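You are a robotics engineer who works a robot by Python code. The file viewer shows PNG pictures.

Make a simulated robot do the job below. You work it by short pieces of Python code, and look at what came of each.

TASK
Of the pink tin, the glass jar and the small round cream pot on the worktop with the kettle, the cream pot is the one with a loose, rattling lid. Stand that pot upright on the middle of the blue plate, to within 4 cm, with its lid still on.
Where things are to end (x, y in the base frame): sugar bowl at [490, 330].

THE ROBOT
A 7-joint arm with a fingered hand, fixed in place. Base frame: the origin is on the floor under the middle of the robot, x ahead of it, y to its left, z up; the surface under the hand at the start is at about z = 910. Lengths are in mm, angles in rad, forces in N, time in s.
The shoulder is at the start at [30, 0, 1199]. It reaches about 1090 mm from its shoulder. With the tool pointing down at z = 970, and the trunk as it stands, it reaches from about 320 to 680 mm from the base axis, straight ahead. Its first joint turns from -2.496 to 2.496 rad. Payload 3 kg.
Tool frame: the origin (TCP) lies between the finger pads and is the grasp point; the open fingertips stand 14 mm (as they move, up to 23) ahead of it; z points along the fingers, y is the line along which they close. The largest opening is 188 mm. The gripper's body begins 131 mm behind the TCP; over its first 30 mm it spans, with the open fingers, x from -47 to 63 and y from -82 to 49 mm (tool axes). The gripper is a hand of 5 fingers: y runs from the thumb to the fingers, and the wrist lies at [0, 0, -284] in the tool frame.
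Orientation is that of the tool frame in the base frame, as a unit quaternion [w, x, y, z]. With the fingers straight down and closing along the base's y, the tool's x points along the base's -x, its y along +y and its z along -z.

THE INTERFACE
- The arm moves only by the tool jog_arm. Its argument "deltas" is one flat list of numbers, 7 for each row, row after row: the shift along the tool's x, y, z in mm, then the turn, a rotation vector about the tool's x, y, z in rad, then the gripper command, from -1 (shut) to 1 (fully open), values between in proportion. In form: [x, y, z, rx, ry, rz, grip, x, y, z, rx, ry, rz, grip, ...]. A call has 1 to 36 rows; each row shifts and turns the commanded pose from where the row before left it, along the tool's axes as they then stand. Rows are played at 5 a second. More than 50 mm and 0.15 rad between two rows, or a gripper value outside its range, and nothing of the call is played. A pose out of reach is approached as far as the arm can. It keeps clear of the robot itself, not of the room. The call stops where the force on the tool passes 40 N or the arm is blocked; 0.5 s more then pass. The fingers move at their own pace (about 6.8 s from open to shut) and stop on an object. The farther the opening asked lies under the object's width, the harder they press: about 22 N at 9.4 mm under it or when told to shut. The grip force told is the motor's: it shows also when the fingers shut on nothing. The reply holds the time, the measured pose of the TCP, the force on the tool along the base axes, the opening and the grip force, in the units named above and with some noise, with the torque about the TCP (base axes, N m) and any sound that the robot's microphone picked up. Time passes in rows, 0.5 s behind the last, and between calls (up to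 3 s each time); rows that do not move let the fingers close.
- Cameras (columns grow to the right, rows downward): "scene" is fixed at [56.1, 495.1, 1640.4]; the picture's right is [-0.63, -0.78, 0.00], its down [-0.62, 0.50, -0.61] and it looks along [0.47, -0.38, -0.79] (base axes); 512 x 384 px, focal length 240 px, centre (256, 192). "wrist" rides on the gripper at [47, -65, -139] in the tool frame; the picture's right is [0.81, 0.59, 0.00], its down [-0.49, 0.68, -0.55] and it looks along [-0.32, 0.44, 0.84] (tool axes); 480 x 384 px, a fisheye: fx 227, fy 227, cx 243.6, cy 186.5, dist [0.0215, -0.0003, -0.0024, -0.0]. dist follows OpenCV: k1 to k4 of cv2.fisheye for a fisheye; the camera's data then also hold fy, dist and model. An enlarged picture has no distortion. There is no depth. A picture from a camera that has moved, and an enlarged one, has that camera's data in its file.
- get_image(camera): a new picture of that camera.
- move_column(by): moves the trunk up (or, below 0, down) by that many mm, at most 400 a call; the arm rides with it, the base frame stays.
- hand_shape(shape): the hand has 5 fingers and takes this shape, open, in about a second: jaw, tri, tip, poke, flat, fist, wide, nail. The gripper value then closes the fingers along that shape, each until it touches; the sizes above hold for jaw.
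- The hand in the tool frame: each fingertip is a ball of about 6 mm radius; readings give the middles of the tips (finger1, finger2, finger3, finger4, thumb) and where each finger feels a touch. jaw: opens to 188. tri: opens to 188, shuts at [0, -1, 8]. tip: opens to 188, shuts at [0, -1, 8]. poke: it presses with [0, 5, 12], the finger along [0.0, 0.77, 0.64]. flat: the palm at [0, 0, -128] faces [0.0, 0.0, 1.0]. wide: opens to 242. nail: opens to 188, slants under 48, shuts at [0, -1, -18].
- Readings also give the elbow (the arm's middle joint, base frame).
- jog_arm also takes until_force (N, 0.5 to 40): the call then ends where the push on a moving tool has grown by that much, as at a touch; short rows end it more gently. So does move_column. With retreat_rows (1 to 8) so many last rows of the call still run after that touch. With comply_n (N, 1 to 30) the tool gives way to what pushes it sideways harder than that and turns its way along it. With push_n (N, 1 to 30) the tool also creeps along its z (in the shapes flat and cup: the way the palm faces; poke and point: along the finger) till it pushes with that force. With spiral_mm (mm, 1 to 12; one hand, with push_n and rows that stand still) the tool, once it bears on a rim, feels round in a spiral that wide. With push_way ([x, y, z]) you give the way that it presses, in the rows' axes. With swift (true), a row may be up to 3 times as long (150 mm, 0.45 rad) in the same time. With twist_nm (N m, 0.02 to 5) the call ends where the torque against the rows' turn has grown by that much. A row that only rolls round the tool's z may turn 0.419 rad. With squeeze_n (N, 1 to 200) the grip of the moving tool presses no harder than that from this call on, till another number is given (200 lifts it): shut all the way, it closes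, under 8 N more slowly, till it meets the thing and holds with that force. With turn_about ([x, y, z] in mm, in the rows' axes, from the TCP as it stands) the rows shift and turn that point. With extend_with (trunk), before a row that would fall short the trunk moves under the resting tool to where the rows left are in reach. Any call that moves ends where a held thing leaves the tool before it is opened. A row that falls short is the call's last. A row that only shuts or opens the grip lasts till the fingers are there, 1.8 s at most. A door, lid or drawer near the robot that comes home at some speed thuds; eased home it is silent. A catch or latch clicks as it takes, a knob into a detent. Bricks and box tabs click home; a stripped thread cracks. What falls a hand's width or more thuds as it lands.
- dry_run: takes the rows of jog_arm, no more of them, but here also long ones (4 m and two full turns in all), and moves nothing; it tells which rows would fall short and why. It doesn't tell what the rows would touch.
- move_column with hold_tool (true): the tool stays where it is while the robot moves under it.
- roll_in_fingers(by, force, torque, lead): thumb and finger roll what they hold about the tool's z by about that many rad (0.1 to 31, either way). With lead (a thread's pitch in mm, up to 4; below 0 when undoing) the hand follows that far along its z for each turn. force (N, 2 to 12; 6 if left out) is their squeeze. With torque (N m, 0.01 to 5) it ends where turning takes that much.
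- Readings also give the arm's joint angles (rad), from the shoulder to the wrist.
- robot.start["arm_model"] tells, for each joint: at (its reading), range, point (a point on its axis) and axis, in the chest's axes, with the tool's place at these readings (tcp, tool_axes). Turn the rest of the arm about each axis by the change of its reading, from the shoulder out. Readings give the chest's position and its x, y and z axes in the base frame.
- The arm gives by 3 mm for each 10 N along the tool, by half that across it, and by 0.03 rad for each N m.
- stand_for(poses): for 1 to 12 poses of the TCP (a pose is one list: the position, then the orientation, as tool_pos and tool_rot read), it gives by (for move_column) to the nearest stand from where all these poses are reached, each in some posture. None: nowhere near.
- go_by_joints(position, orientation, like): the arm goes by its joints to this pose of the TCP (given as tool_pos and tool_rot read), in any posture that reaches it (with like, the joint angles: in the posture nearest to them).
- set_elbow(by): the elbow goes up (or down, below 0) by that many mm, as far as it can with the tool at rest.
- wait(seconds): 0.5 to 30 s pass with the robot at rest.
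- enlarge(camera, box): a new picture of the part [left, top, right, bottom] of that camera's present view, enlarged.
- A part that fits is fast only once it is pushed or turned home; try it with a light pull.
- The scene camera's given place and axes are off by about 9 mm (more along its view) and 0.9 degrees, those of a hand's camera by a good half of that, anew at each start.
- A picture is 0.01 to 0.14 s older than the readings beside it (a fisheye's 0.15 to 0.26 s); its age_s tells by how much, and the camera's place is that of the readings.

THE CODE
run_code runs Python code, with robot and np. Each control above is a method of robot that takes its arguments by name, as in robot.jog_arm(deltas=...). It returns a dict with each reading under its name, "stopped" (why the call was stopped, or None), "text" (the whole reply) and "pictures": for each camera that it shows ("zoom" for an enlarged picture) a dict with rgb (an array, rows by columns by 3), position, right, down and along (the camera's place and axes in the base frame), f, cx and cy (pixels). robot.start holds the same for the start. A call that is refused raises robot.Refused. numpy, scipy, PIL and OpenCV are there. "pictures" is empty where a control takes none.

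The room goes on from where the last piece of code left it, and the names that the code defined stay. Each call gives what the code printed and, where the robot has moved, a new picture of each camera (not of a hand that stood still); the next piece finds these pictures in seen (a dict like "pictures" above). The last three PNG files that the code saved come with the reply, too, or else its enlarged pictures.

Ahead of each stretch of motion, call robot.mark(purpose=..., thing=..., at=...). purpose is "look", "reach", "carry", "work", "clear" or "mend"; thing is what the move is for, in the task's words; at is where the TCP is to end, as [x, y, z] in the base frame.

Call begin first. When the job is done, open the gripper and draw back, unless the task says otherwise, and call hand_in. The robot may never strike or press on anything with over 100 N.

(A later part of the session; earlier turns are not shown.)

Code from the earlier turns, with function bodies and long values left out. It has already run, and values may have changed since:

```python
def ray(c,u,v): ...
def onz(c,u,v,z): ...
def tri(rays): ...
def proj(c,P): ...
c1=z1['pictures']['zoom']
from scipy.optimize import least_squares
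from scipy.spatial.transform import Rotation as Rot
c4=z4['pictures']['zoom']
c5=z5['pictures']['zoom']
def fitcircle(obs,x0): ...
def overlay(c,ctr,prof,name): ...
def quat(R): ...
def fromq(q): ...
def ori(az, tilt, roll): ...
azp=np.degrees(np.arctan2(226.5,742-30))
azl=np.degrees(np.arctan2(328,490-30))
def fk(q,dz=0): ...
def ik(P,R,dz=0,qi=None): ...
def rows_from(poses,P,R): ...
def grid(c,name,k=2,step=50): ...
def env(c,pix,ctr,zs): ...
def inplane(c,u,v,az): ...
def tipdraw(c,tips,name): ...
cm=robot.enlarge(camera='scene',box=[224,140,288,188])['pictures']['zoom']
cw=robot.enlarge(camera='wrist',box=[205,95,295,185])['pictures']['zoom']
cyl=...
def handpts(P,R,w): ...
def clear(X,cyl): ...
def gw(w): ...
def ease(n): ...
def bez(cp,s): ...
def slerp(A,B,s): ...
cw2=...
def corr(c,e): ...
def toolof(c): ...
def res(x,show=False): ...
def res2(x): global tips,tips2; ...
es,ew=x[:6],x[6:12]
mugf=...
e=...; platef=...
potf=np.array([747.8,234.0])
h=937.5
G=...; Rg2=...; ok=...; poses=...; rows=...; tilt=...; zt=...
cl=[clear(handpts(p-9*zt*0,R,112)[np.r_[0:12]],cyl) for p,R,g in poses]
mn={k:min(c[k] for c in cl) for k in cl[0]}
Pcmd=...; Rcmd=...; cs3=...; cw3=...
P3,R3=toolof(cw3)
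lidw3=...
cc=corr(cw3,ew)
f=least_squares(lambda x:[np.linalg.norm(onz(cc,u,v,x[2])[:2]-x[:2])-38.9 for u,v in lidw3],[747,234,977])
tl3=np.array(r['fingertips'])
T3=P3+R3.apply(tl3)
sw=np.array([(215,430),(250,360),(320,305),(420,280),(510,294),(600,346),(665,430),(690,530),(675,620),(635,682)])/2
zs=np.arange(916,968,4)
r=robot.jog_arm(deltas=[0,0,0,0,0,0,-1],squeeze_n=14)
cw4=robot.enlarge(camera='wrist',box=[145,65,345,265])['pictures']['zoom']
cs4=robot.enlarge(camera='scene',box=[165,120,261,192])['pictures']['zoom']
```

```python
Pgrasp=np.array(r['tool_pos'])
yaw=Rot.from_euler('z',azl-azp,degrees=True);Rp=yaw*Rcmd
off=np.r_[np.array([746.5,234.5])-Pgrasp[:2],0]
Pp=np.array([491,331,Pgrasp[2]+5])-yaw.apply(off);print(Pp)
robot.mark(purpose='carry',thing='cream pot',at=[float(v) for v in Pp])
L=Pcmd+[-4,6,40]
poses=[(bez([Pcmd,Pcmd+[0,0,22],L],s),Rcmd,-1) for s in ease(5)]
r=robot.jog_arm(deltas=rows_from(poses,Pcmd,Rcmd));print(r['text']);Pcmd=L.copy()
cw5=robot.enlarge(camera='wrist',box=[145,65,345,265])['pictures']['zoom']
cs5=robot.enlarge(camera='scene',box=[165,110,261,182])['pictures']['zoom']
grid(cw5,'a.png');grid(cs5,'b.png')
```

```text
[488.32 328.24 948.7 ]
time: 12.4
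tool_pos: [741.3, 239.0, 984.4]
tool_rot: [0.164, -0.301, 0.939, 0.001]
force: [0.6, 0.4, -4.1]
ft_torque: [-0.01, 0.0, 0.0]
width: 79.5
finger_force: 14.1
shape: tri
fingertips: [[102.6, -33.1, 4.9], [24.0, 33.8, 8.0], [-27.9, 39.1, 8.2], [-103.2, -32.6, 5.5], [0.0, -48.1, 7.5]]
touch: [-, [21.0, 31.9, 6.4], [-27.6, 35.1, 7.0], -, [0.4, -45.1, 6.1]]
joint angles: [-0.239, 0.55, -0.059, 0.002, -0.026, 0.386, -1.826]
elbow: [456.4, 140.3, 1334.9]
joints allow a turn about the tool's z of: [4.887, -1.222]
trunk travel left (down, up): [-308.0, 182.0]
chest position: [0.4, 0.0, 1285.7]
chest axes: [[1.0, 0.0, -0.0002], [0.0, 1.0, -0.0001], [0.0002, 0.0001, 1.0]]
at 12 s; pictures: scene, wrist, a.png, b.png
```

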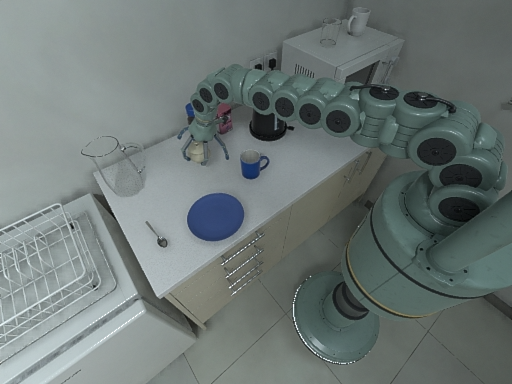

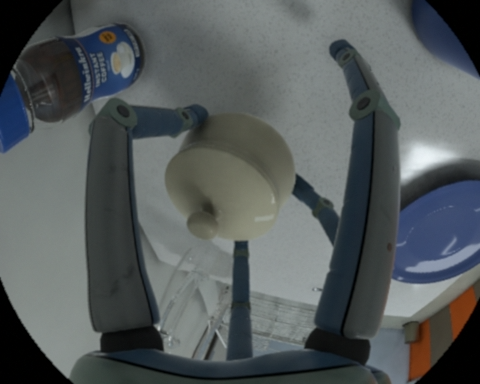

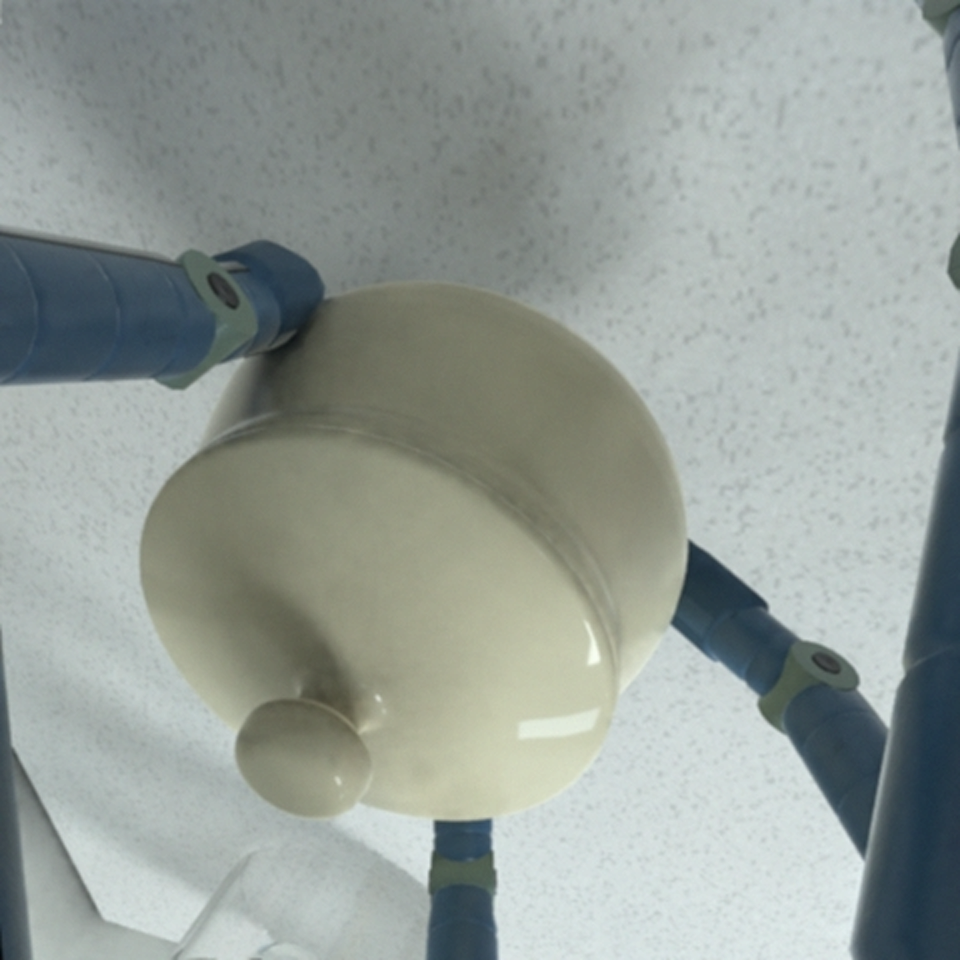

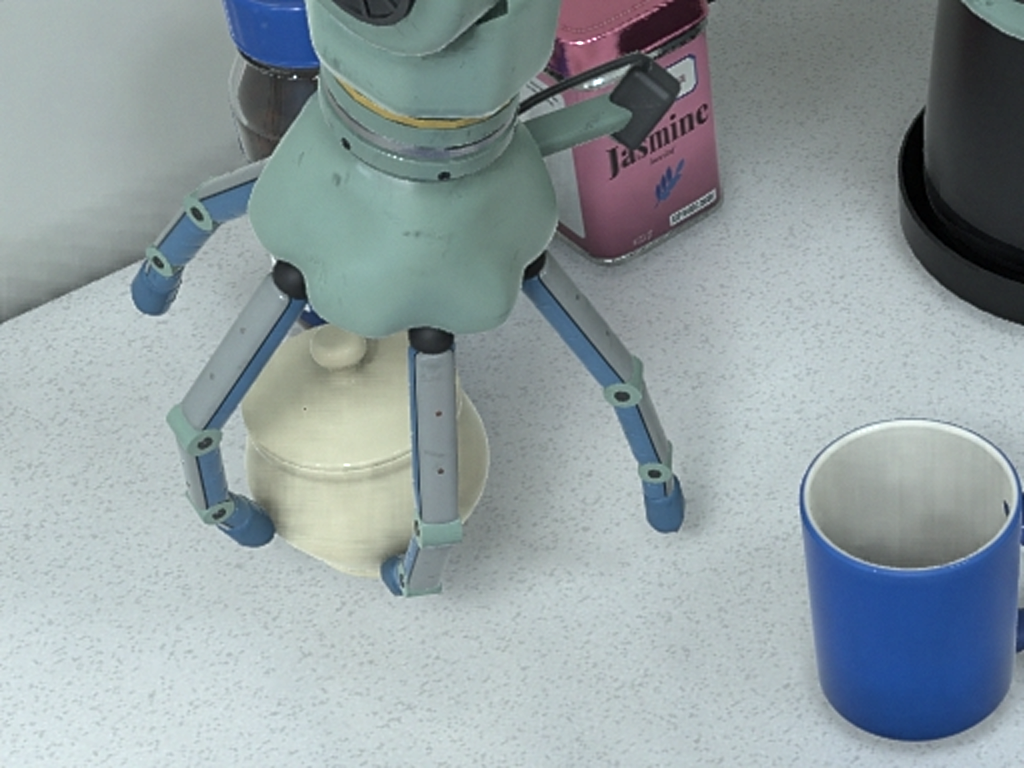

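```python
d=robot.dry_run(deltas=[0,0,0,0,0,0,-1]);print(d['text'])
g=robot.get_image(camera='wrist');grid(g['pictures']['wrist'],'a.png')
```

```text
every row is in reach
fingertips at the last pose, as now bent (base frame): [[682.0, 154.0, 951.0], [706.0, 253.0, 966.0], [742.0, 288.0, 981.0], [839.0, 271.0, 1015.0], [770.0, 201.0, 982.0]]
at 12 s; pictures: scene, wrist, a.png
```

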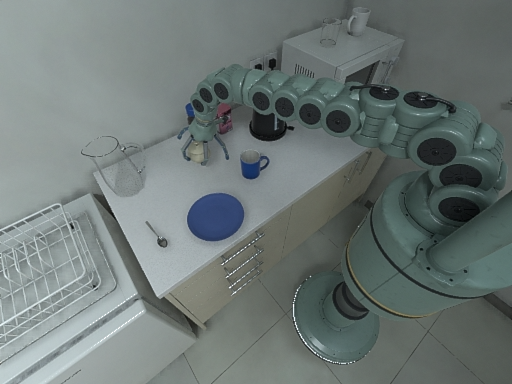

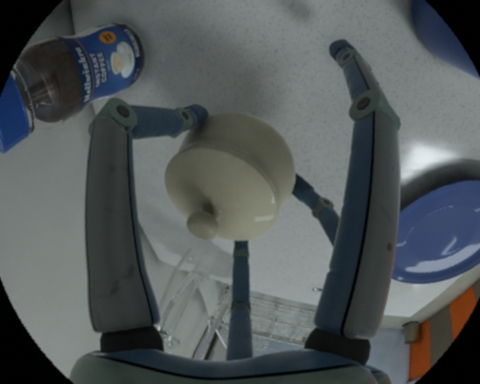

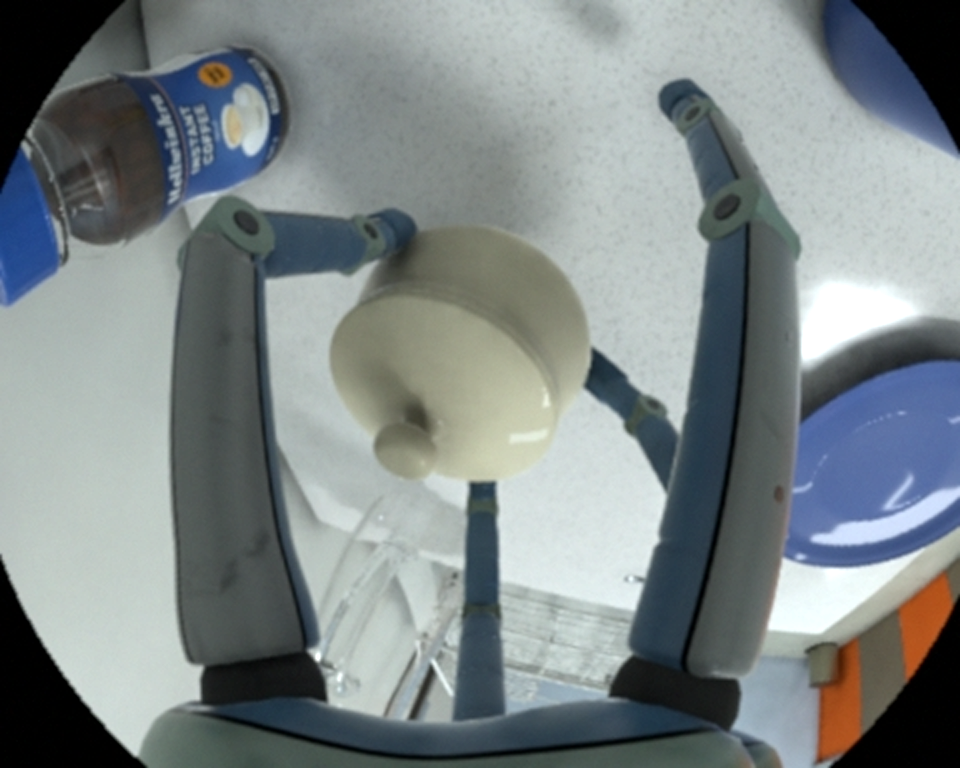

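```python
E=np.r_[Pp[:2],984]
cp=[Pcmd,Pcmd+[-40,55,30],E+[70,10,35],E]
n=16;t=np.arange(1,n+1)/n;ss=0.12*t+0.88*t*t*(3-2*t)
poses=[(bez(cp,s),slerp(Rcmd,Rp,s),-1) for s in ss]
cl=[clear(handpts(p,R,100),cyl) for p,R,g in poses];mn={k:min(c[k] for c in cl) for k in cl[0]};print(mn)
rows=rows_from(poses,Pcmd,Rcmd);A=np.array(rows).reshape(-1,7);print(np.linalg.norm(A[:,:3],axis=1))
d=robot.dry_run(deltas=rows+rows_from([(Pp-[0,0,8],Rp,-1),(Pp+[0,0,130],Rp,-1)],E,Rp));print(d['text'])
if 'every row' in d['text'] and min(mn.values())>20:
    r=robot.jog_arm(deltas=rows);print(r['text']);Pcmd,Rcmd=E.copy(),Rp
    cw6=robot.enlarge(camera='wrist',box=[105,25,385,305])['pictures']['zoom']
    cs6=robot.enlarge(camera='scene',box=[160,155,280,245])['pictures']['zoom']
    grid(cw6,'a.png');grid(cs6,'b.png')
```

```text
{'mug': 16, 'jar': 89, 'tin': 143, 'kettle': 184, 'pitcher': 81, 'phandle': 48, 'top': 36.9}
[ 3.91  8.19 12.32 16.38 20.27 23.72 26.37 27.89 28.06 26.86 24.46 21.13
 17.23 13.04  8.69  4.15]
every row is in reach
fingertips at the last pose, as now bent (base frame): [[458.0, 230.0, 1045.0], [450.0, 331.0, 1060.0], [474.0, 375.0, 1075.0], [572.0, 389.0, 1109.0], [527.0, 301.0, 1077.0]]
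at 12 s; pictures: scene, wrist
```

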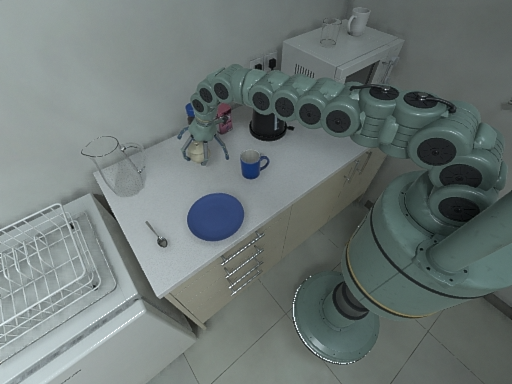

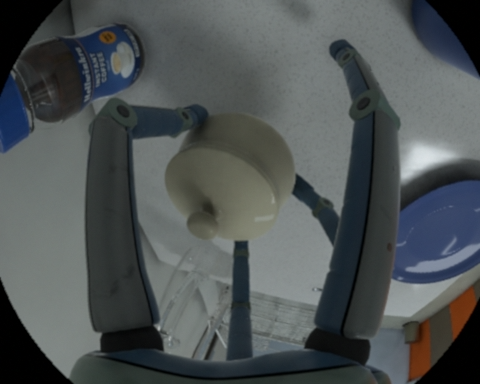

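```python
cp=[Pcmd,Pcmd+[-38,70,30],E+[75,15,35],E]
poses=[(bez(cp,s),slerp(Rcmd,Rp,s),-1) for s in ss]
cl=[clear(handpts(p,R,100),cyl) for p,R,g in poses];mn={k:min(c[k] for c in cl) for k in cl[0]};print(mn)
rows=rows_from(poses,Pcmd,Rcmd)
d=robot.dry_run(deltas=rows);print(d['text'])
if 'every row' in d['text'] and min(mn.values())>18:
    r=robot.jog_arm(deltas=rows);print(r['text']);Pcmd,Rcmd=E.copy(),Rp
    cw6=robot.enlarge(camera='wrist',box=[105,25,385,305])['pictures']['zoom']
    cs6=robot.enlarge(camera='scene',box=[160,155,280,245])['pictures']['zoom']
    grid(cw6,'a.png');grid(cs6,'b.png')
```

```text
{'mug': 23, 'jar': 89, 'tin': 144, 'kettle': 185, 'pitcher': 73, 'phandle': 40, 'top': 36.9}
every row is in reach
fingertips at the last pose, as now bent (base frame): [[458.0, 230.0, 950.0], [450.0, 331.0, 965.0], [474.0, 375.0, 980.0], [571.0, 389.0, 1014.0], [527.0, 301.0, 981.0]]
time: 16.1
tool_pos: [486.1, 327.5, 982.6]
tool_rot: [0.16, -0.444, 0.881, 0.024]
force: [0.0, 0.1, -2.9]
ft_torque: [-0.05, 0.05, -0.01]
width: 79.5
finger_force: 13.9
shape: tri
fingertips: [[102.6, -33.1, 4.9], [24.0, 33.8, 8.0], [-27.9, 39.1, 8.2], [-103.2, -32.6, 5.5], [0.0, -48.1, 7.5]]
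touch: [-, [21.3, 30.8, 6.8], [-27.2, 34.6, 6.9], -, [-0.2, -44.8, 6.4]]
joint angles: [-0.572, 0.309, -0.068, 0.428, 0.302, 0.061, -2.096]
elbow: [321.7, 220.0, 1463.9]
joints allow a turn about the tool's z of: [5.585, -1.745]
trunk travel left (down, up): [-308.0, 182.0]
chest position: [0.2, 0.0, 1285.8]
chest axes: [[1.0, 0.0, -0.0001], [0.0, 1.0, -0.0001], [0.0001, 0.0001, 1.0]]
at 16 s; pictures: scene, wrist, a.png, b.png
```

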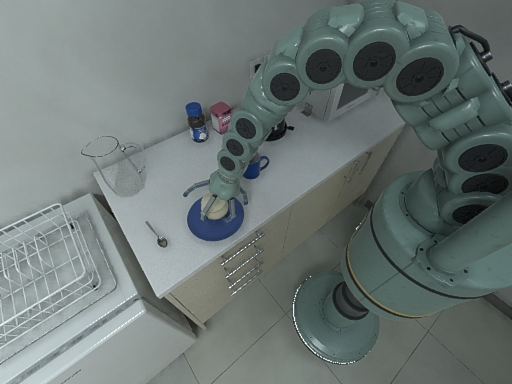

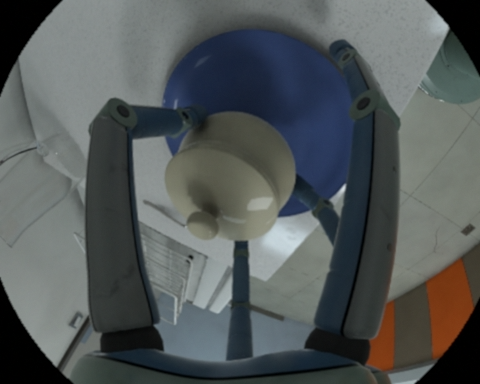

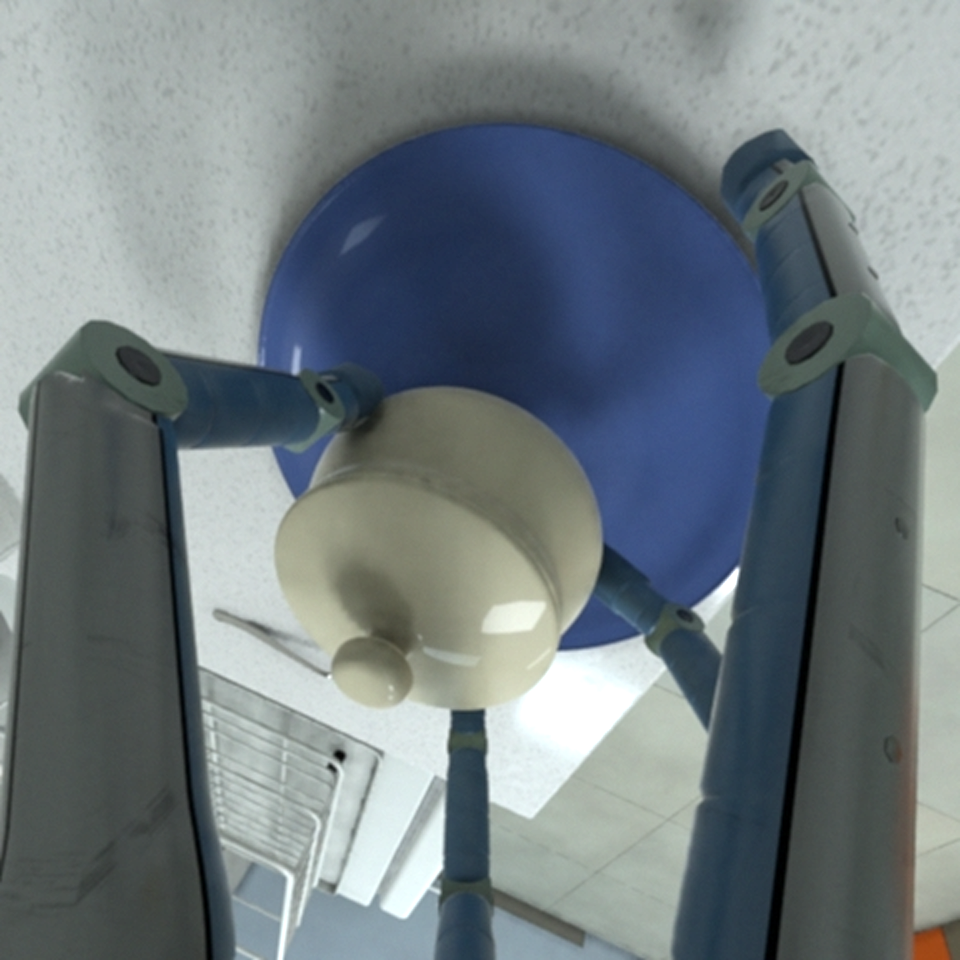

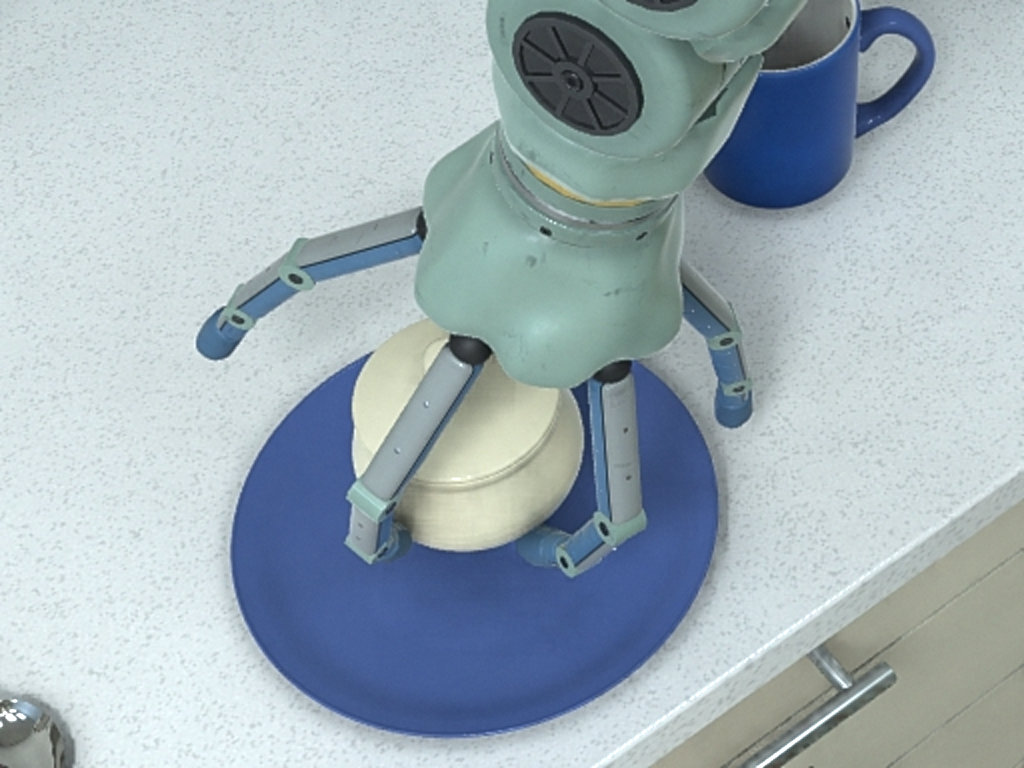

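```python
P6,R6=toolof(cw6);print(P6)
pw=np.array([(258,360),(273,270),(330,187),(410,139),(500,124),(600,141),(690,193),(745,255),(275,455),(295,497),(580,648),(630,638),(700,603),(735,568)])/2
pl,e=fitcircle([(corr(c4,es),[(71,222),(437,190),(268,50),(230,361),(110,313),(380,306),(395,96),(124,108)]),(corr(cw6,ew),pw)],[490,330,925,95]);print('plate',pl,e)
f=least_squares(lambda x:[np.linalg.norm(onz(corr(cw6,ew),u,v,x[2])[:2]-x[:2])-98.8 for u,v in pw],[490,330,925]);print('wrist only',f.x,np.abs(f.fun).max())
T6=P6+R6.apply(np.array(r['fingertips']));print(T6)
pot_t=R3.inv().apply(np.array([746.5,235,945])-P3);potnow=P6+R6.apply(pot_t);print('pot',potnow)
print('finger1 from plate centre',np.linalg.norm(T6[0,:2]-pl[:2]),np.linalg.norm(T6[0,:2]-f.x[:2]))
print(proj(corr(cs6,es),T6)*2)
```

```text
[488.19 328.17 982.21]
plate [494.23 333.23 929.    99.15] 0.7783332098954077
wrist only [493.81 332.52 929.62] 0.4908994180608488
[[ 458.52  229.61  949.78]
 [ 450.27  331.56  963.96]
 [ 475.    374.97  978.97]
 [ 572.74  389.27 1011.54]
 [ 528.09  300.38  979.92]]
pot [491.2  329.55 981.97]
finger1 from plate centre 109.60218479292342 108.79195677900358
[[730.32 413.13]
 [531.12 541.83]
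 [394.53 539.03]
 [215.92 344.83]
 [484.07 350.15]]
at 16 s; pictures: none, as the robot has not moved
```

```python
sh=6*np.array([-0.33,-0.945,0])
dzs=[3,4.5,5,5,4,3,2.5,2,1.5]+[1.2]*10
poses=[];zc=0
for i,dz in enumerate(dzs):
    zc+=dz;poses.append((Pcmd+sh*min(1,(i+1)/3)-[0,0,zc],Rcmd,-1))
print(poses[-1][0])
robot.mark(purpose='carry',thing='cream pot',at=[float(v) for v in Pp+sh])
r=robot.jog_arm(deltas=rows_from(poses,Pcmd,Rcmd),until_force=2.2);print(r['text'])
cw7=robot.enlarge(camera='wrist',box=[105,25,385,305])['pictures']['zoom']
cs7=robot.enlarge(camera='scene',box=[172,175,268,247])['pictures']['zoom']
grid(cw7,'a.png');grid(cs7,'b.png');print(toolof(cw7)[0])
```

```text
[486.34 322.57 941.5 ]
time: 19.4
tool_pos: [485.0, 323.9, 948.3]
tool_rot: [0.164, -0.443, 0.881, 0.025]
force: [-0.5, 0.5, -2.5]
ft_torque: [-0.05, 0.03, 0.0]
width: 79.8
finger_force: 14.2
shape: tri
fingertips: [[102.6, -33.1, 4.9], [23.9, 33.6, 7.1], [-28.1, 39.0, 7.0], [-103.2, -32.6, 5.5], [0.0, -48.1, 7.5]]
touch: [[109.4, -32.3, 9.8], [21.0, 30.6, 5.6], [-27.1, 34.7, 6.1], -, [0.2, -44.5, 5.4]]
joint angles: [-0.592, 0.335, -0.031, 0.431, 0.271, 0.028, -2.121]
elbow: [335.2, 220.0, 1438.0]
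joints allow a turn about the tool's z of: [5.76, -1.92]
trunk travel left (down, up): [-309.0, 181.0]
chest position: [0.3, 0.0, 1285.8]
chest axes: [[1.0, 0.0, -0.0001], [0.0, 1.0, -0.0001], [0.0001, 0.0001, 1.0]]
stopped in row 14: the force on the tool changed by as much as was asked; the commanded pose now lies on the row's line, as far along as the tool got
[486.22 323.8  949.55]
at 19 s; pictures: scene, wrist, a.png, b.png
```

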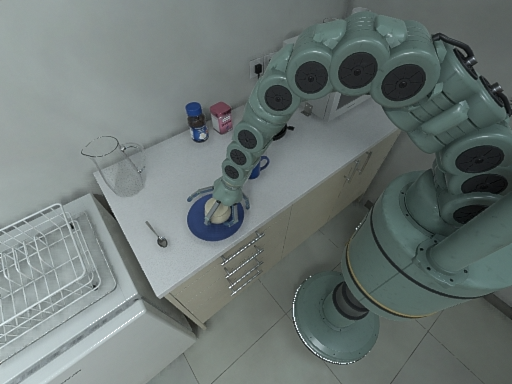

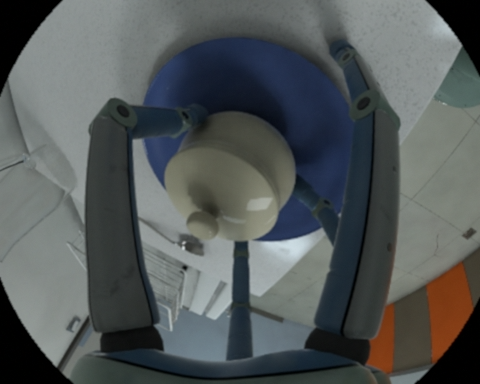

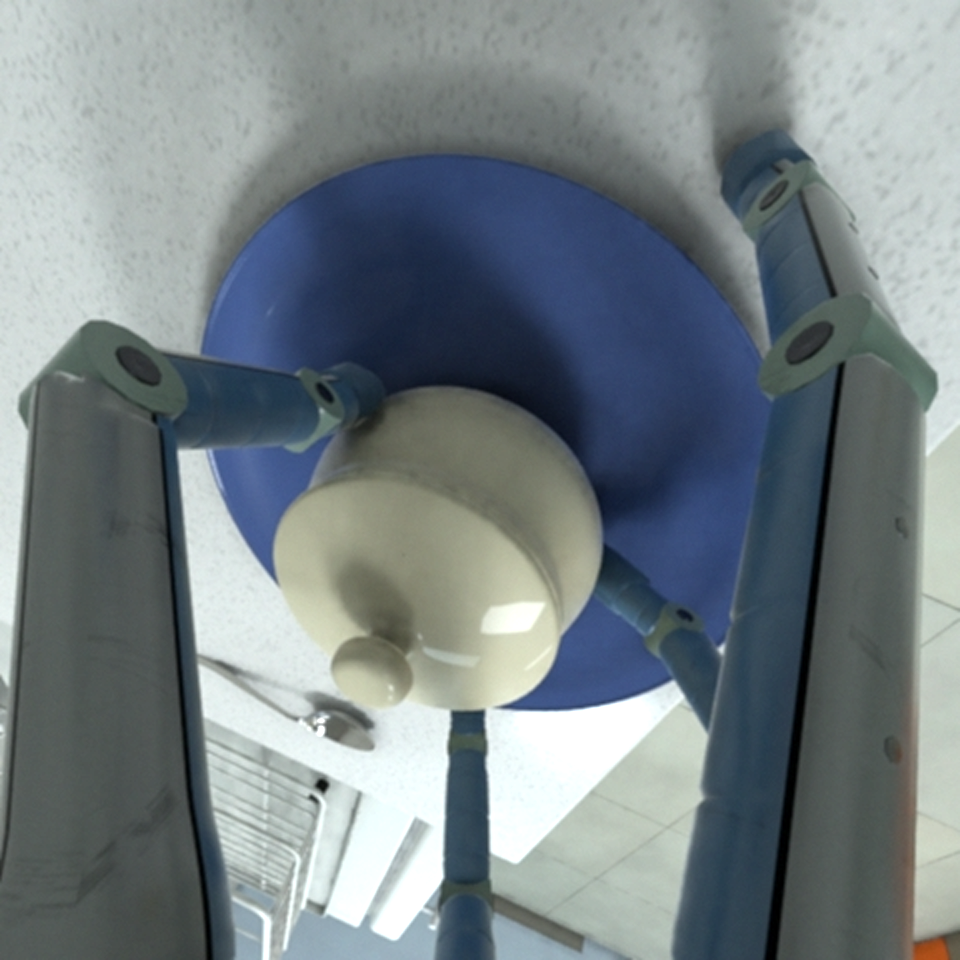

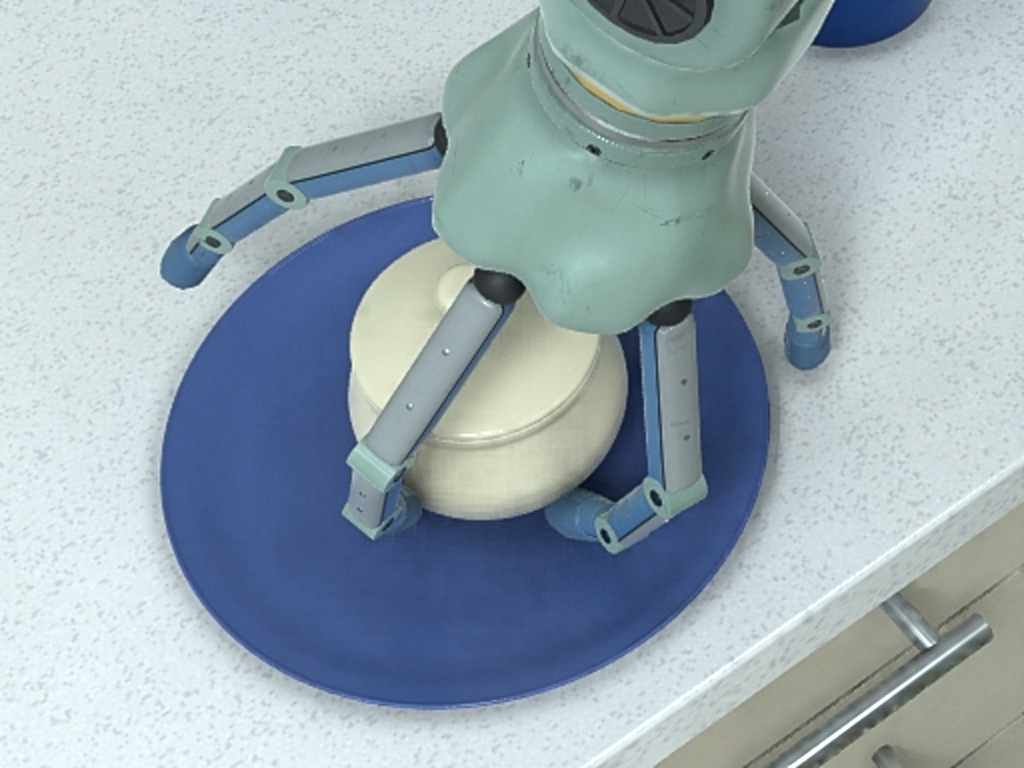

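```python
Pcmd=np.array(r['tool_pos'])
robot.mark(purpose='clear',thing='cream pot',at=[float(v) for v in Pcmd+[-8,-6,150]])
r=robot.jog_arm(deltas=[0,0,0,0,0,0,gw(112)]);print(r['text'])
cw8=robot.enlarge(camera='wrist',box=[105,25,385,305])['pictures']['zoom']
cs8=robot.enlarge(camera='scene',box=[172,175,268,247])['pictures']['zoom']
grid(cw8,'a.png');grid(cs8,'b.png');print(toolof(cw8)[0])
```

```text
time: 21.1
tool_pos: [485.0, 323.9, 948.3]
tool_rot: [0.165, -0.444, 0.88, 0.026]
force: [0.0, -0.4, -0.2]
mean force: [-0.13, -0.08, -0.38]
ft_torque: [-0.01, 0.01, 0.01]
width: 112.7
finger_force: 0.0
shape: tri
fingertips: [[138.0, -45.2, -17.2], [37.2, 49.8, 8.4], [-36.9, 49.8, 8.2], [-134.4, -43.5, -14.1], [0.0, -62.0, 7.7]]
joint angles: [-0.593, 0.335, -0.028, 0.431, 0.269, 0.026, -2.122]
elbow: [335.9, 218.9, 1436.8]
joints allow a turn about the tool's z of: [5.76, -1.92]
trunk travel left (down, up): [-309.0, 181.0]
chest position: [0.1, -0.1, 1285.8]
chest axes: [[1.0, 0.0, 0.0], [0.0, 1.0, 0.0], [0.0, 0.0, 1.0]]
[486.2  323.79 949.53]
at 21 s; pictures: scene, wrist, a.png, b.png
```

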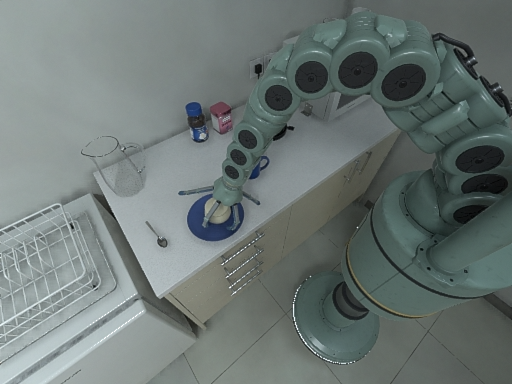

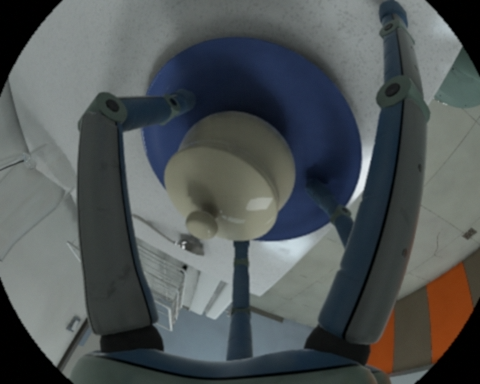

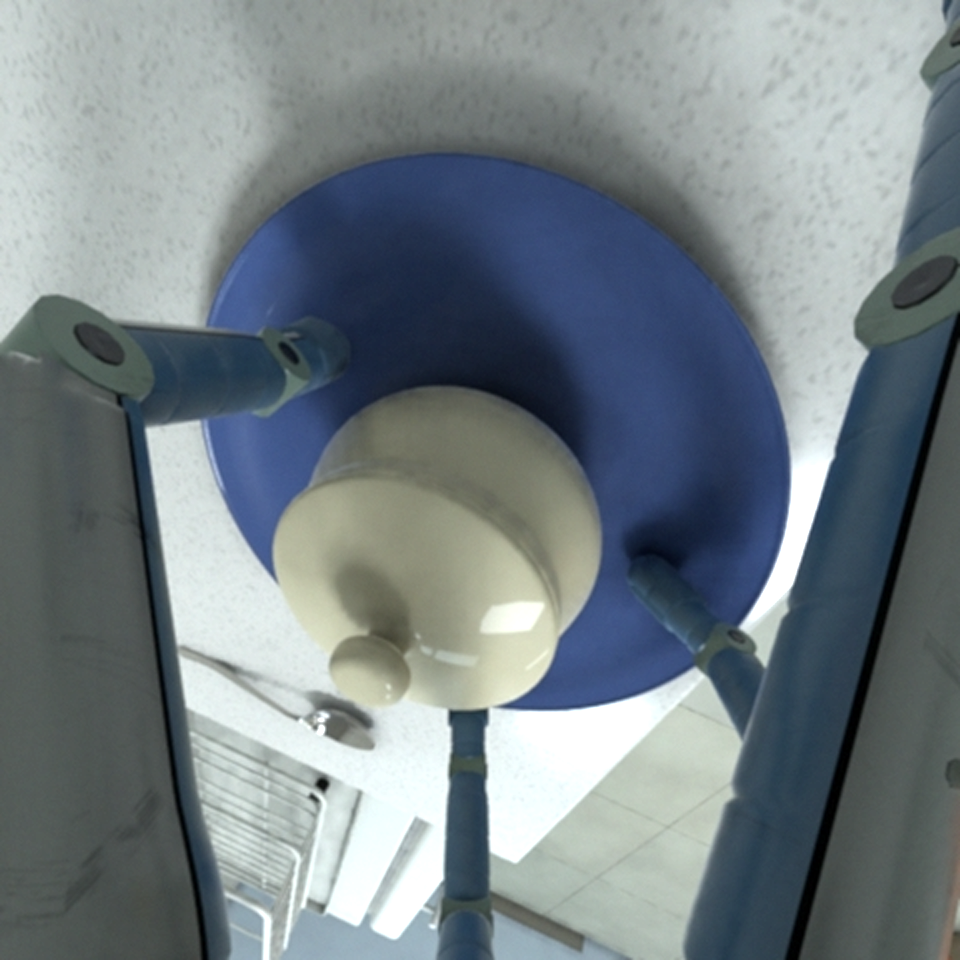

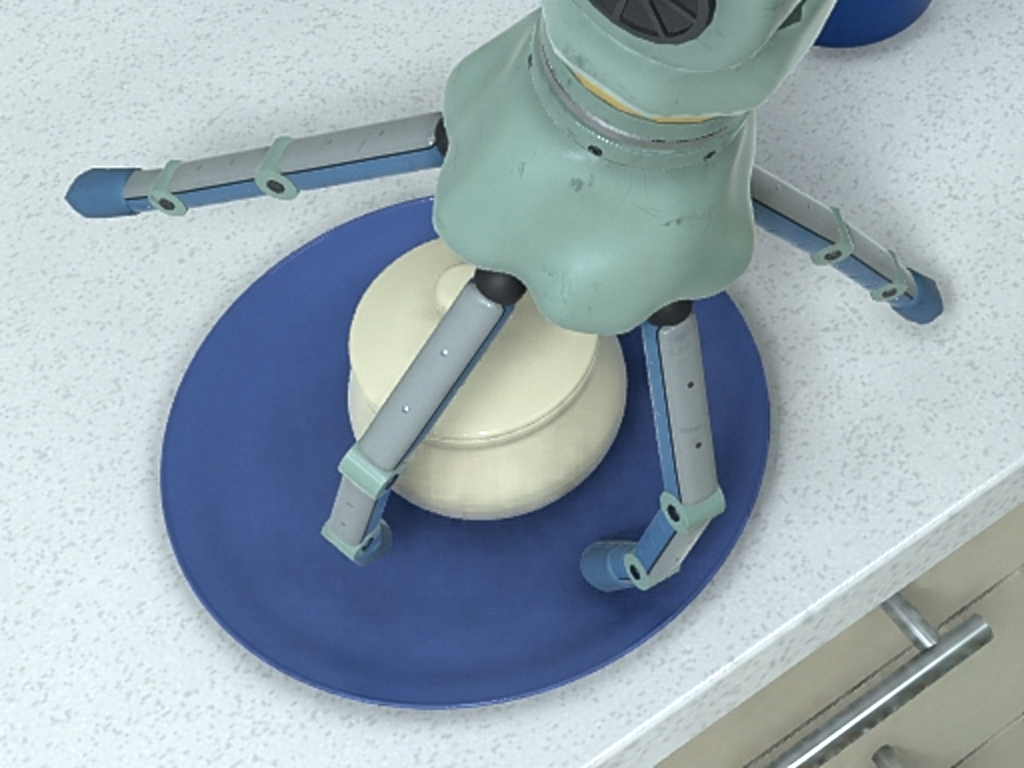

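```python
U=Pcmd+[0,0,170]
poses=[(Pcmd+(U-Pcmd)*s,Rcmd,gw(112) if i==0 else 1) for i,s in enumerate(ease(12))]
rows=rows_from(poses,Pcmd,Rcmd);d=robot.dry_run(deltas=rows);print(d['text'])
if 'every row' in d['text']:
    robot.mark(purpose='clear',thing='cream pot',at=[float(v) for v in U])
    r=robot.jog_arm(deltas=rows);print(r['text']);Pcmd=U
    cw9=robot.enlarge(camera='wrist',box=[175,20,355,200])['pictures']['zoom']
    cs9=robot.enlarge(camera='scene',box=[172,175,268,247])['pictures']['zoom']
    grid(cw9,'a.png');grid(cs9,'b.png')
```

```text
every row is in reach
fingertips at the last pose, as now bent (base frame): [[439.0, 185.0, 1098.0], [427.0, 326.0, 1096.0], [468.0, 383.0, 1118.0], [590.0, 397.0, 1179.0], [536.0, 287.0, 1118.0]]
time: 23.8
tool_pos: [483.7, 321.6, 1118.7]
tool_rot: [0.164, -0.444, 0.88, 0.025]
force: [-0.2, 0.1, -0.7]
ft_torque: [-0.06, -0.01, 0.02]
width: 187.6
finger_force: 0.0
shape: tri
fingertips: [[137.9, -44.9, -19.4], [59.4, 80.3, 7.7], [-59.1, 81.1, 8.7], [-136.7, -43.6, -16.4], [-0.1, -100.0, 7.3]]
joint angles: [-0.552, 0.204, -0.077, 0.424, 0.232, 0.168, -2.03]
elbow: [279.6, 186.8, 1567.8]
joints allow a turn about the tool's z of: [5.411, -1.571]
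trunk travel left (down, up): [-309.0, 181.0]
chest position: [0.0, -0.2, 1285.8]
chest axes: [[1.0, 0.0, 0.0001], [0.0, 1.0, 0.0001], [-0.0001, -0.0001, 1.0]]
at 24 s; pictures: scene, wrist, a.png, b.png
```

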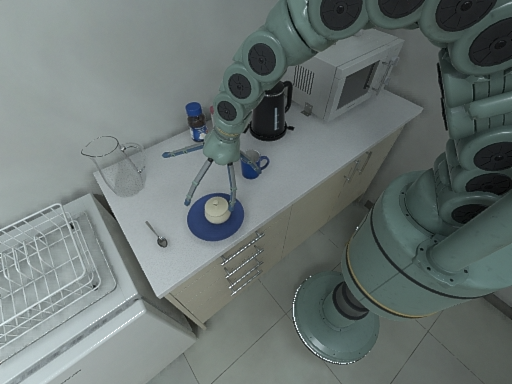

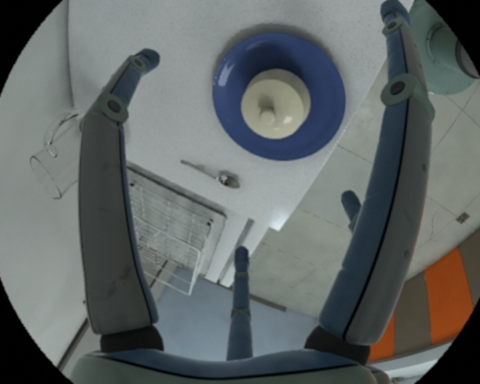

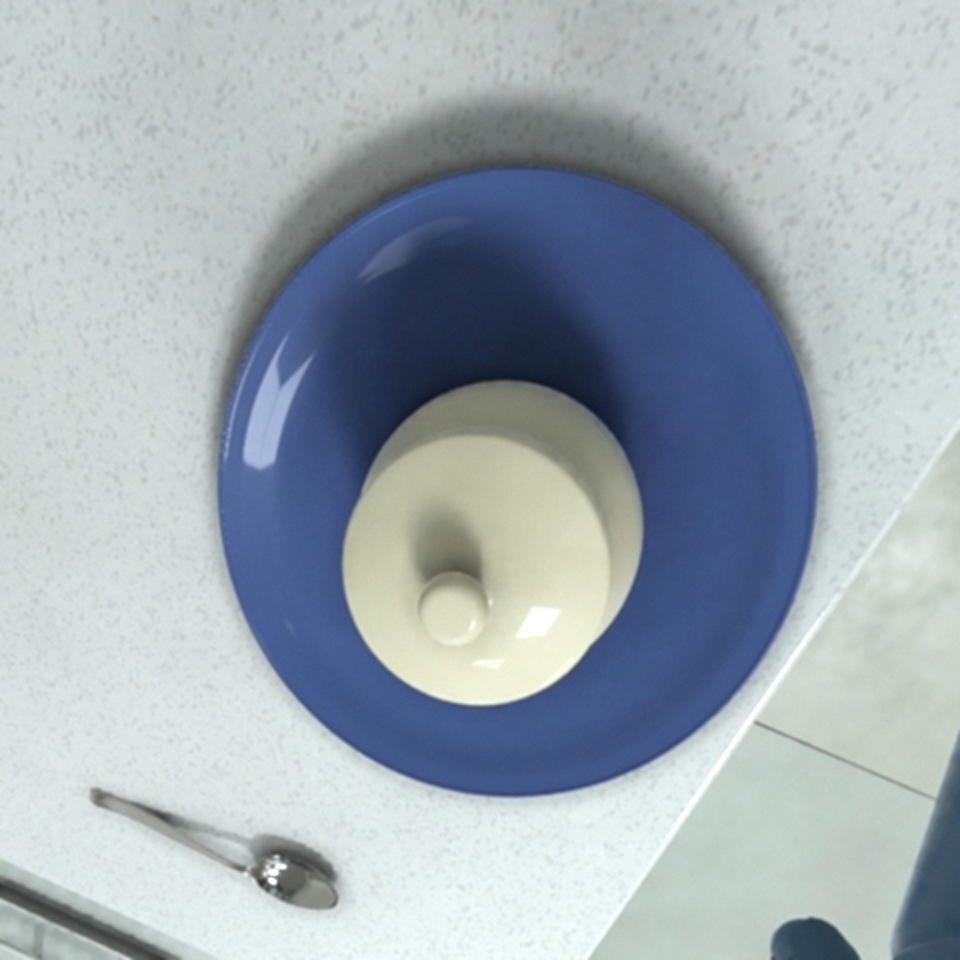

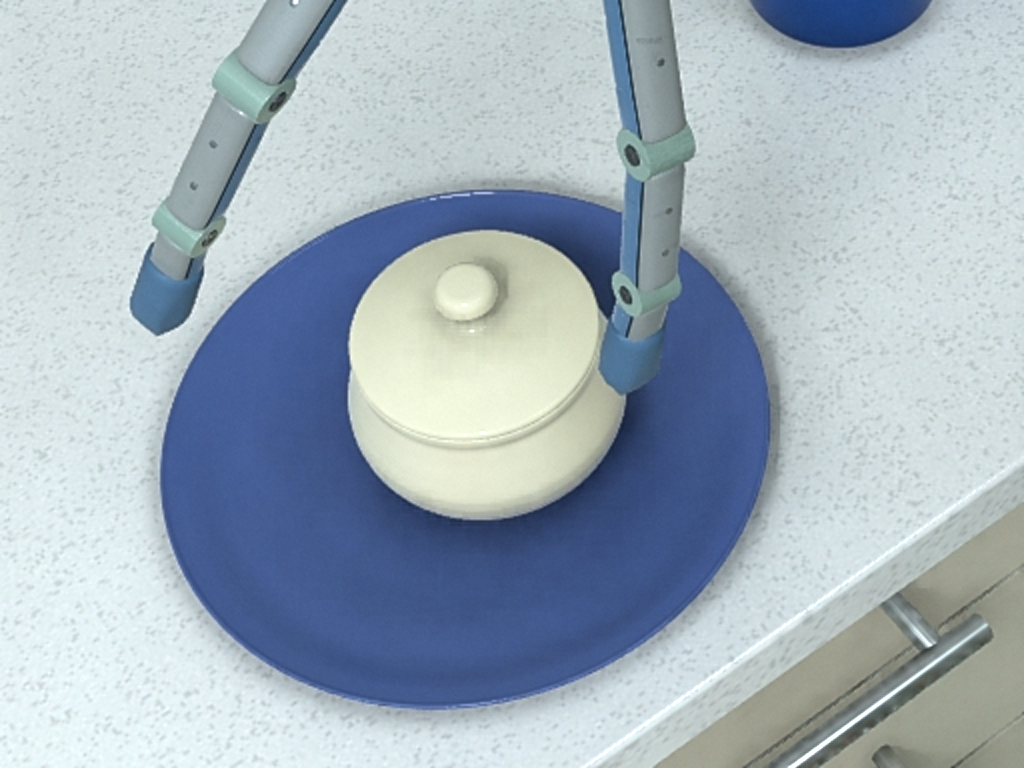

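```python
a,b=corr(cs9,es),corr(cw9,ew)
K,_=tri([ray(a,466/2,291/2),ray(b,452/2,608/2)]);Ld,_=tri([ray(a,474/2,335/2),ray(b,476/2,569/2)])
pl2,e=fitcircle([(a,np.array([(161,470),(770,415),(490,190),(440,709),(250,283),(700,605)])/2),(b,np.array([(219,480),(818,480),(520,167),(520,797)])/2)],[490,330,925,95])
print('knob',K,'lid',Ld,'plate',pl2,e,'offset',np.linalg.norm(Ld[:2]-pl2[:2]),'to target',np.linalg.norm(Ld[:2]-[490,330]))
```

```text
knob [ 490.13  325.55 1008.15] lid [490.9  324.88 981.77] plate [492.42 334.76 932.96  99.59] 1.75533788981285 offset 9.992696586518095 to target 5.195743737934499
at 24 s; pictures: none, as the robot has not moved
```

Request:
hand_in()

```text
Handed in.
```

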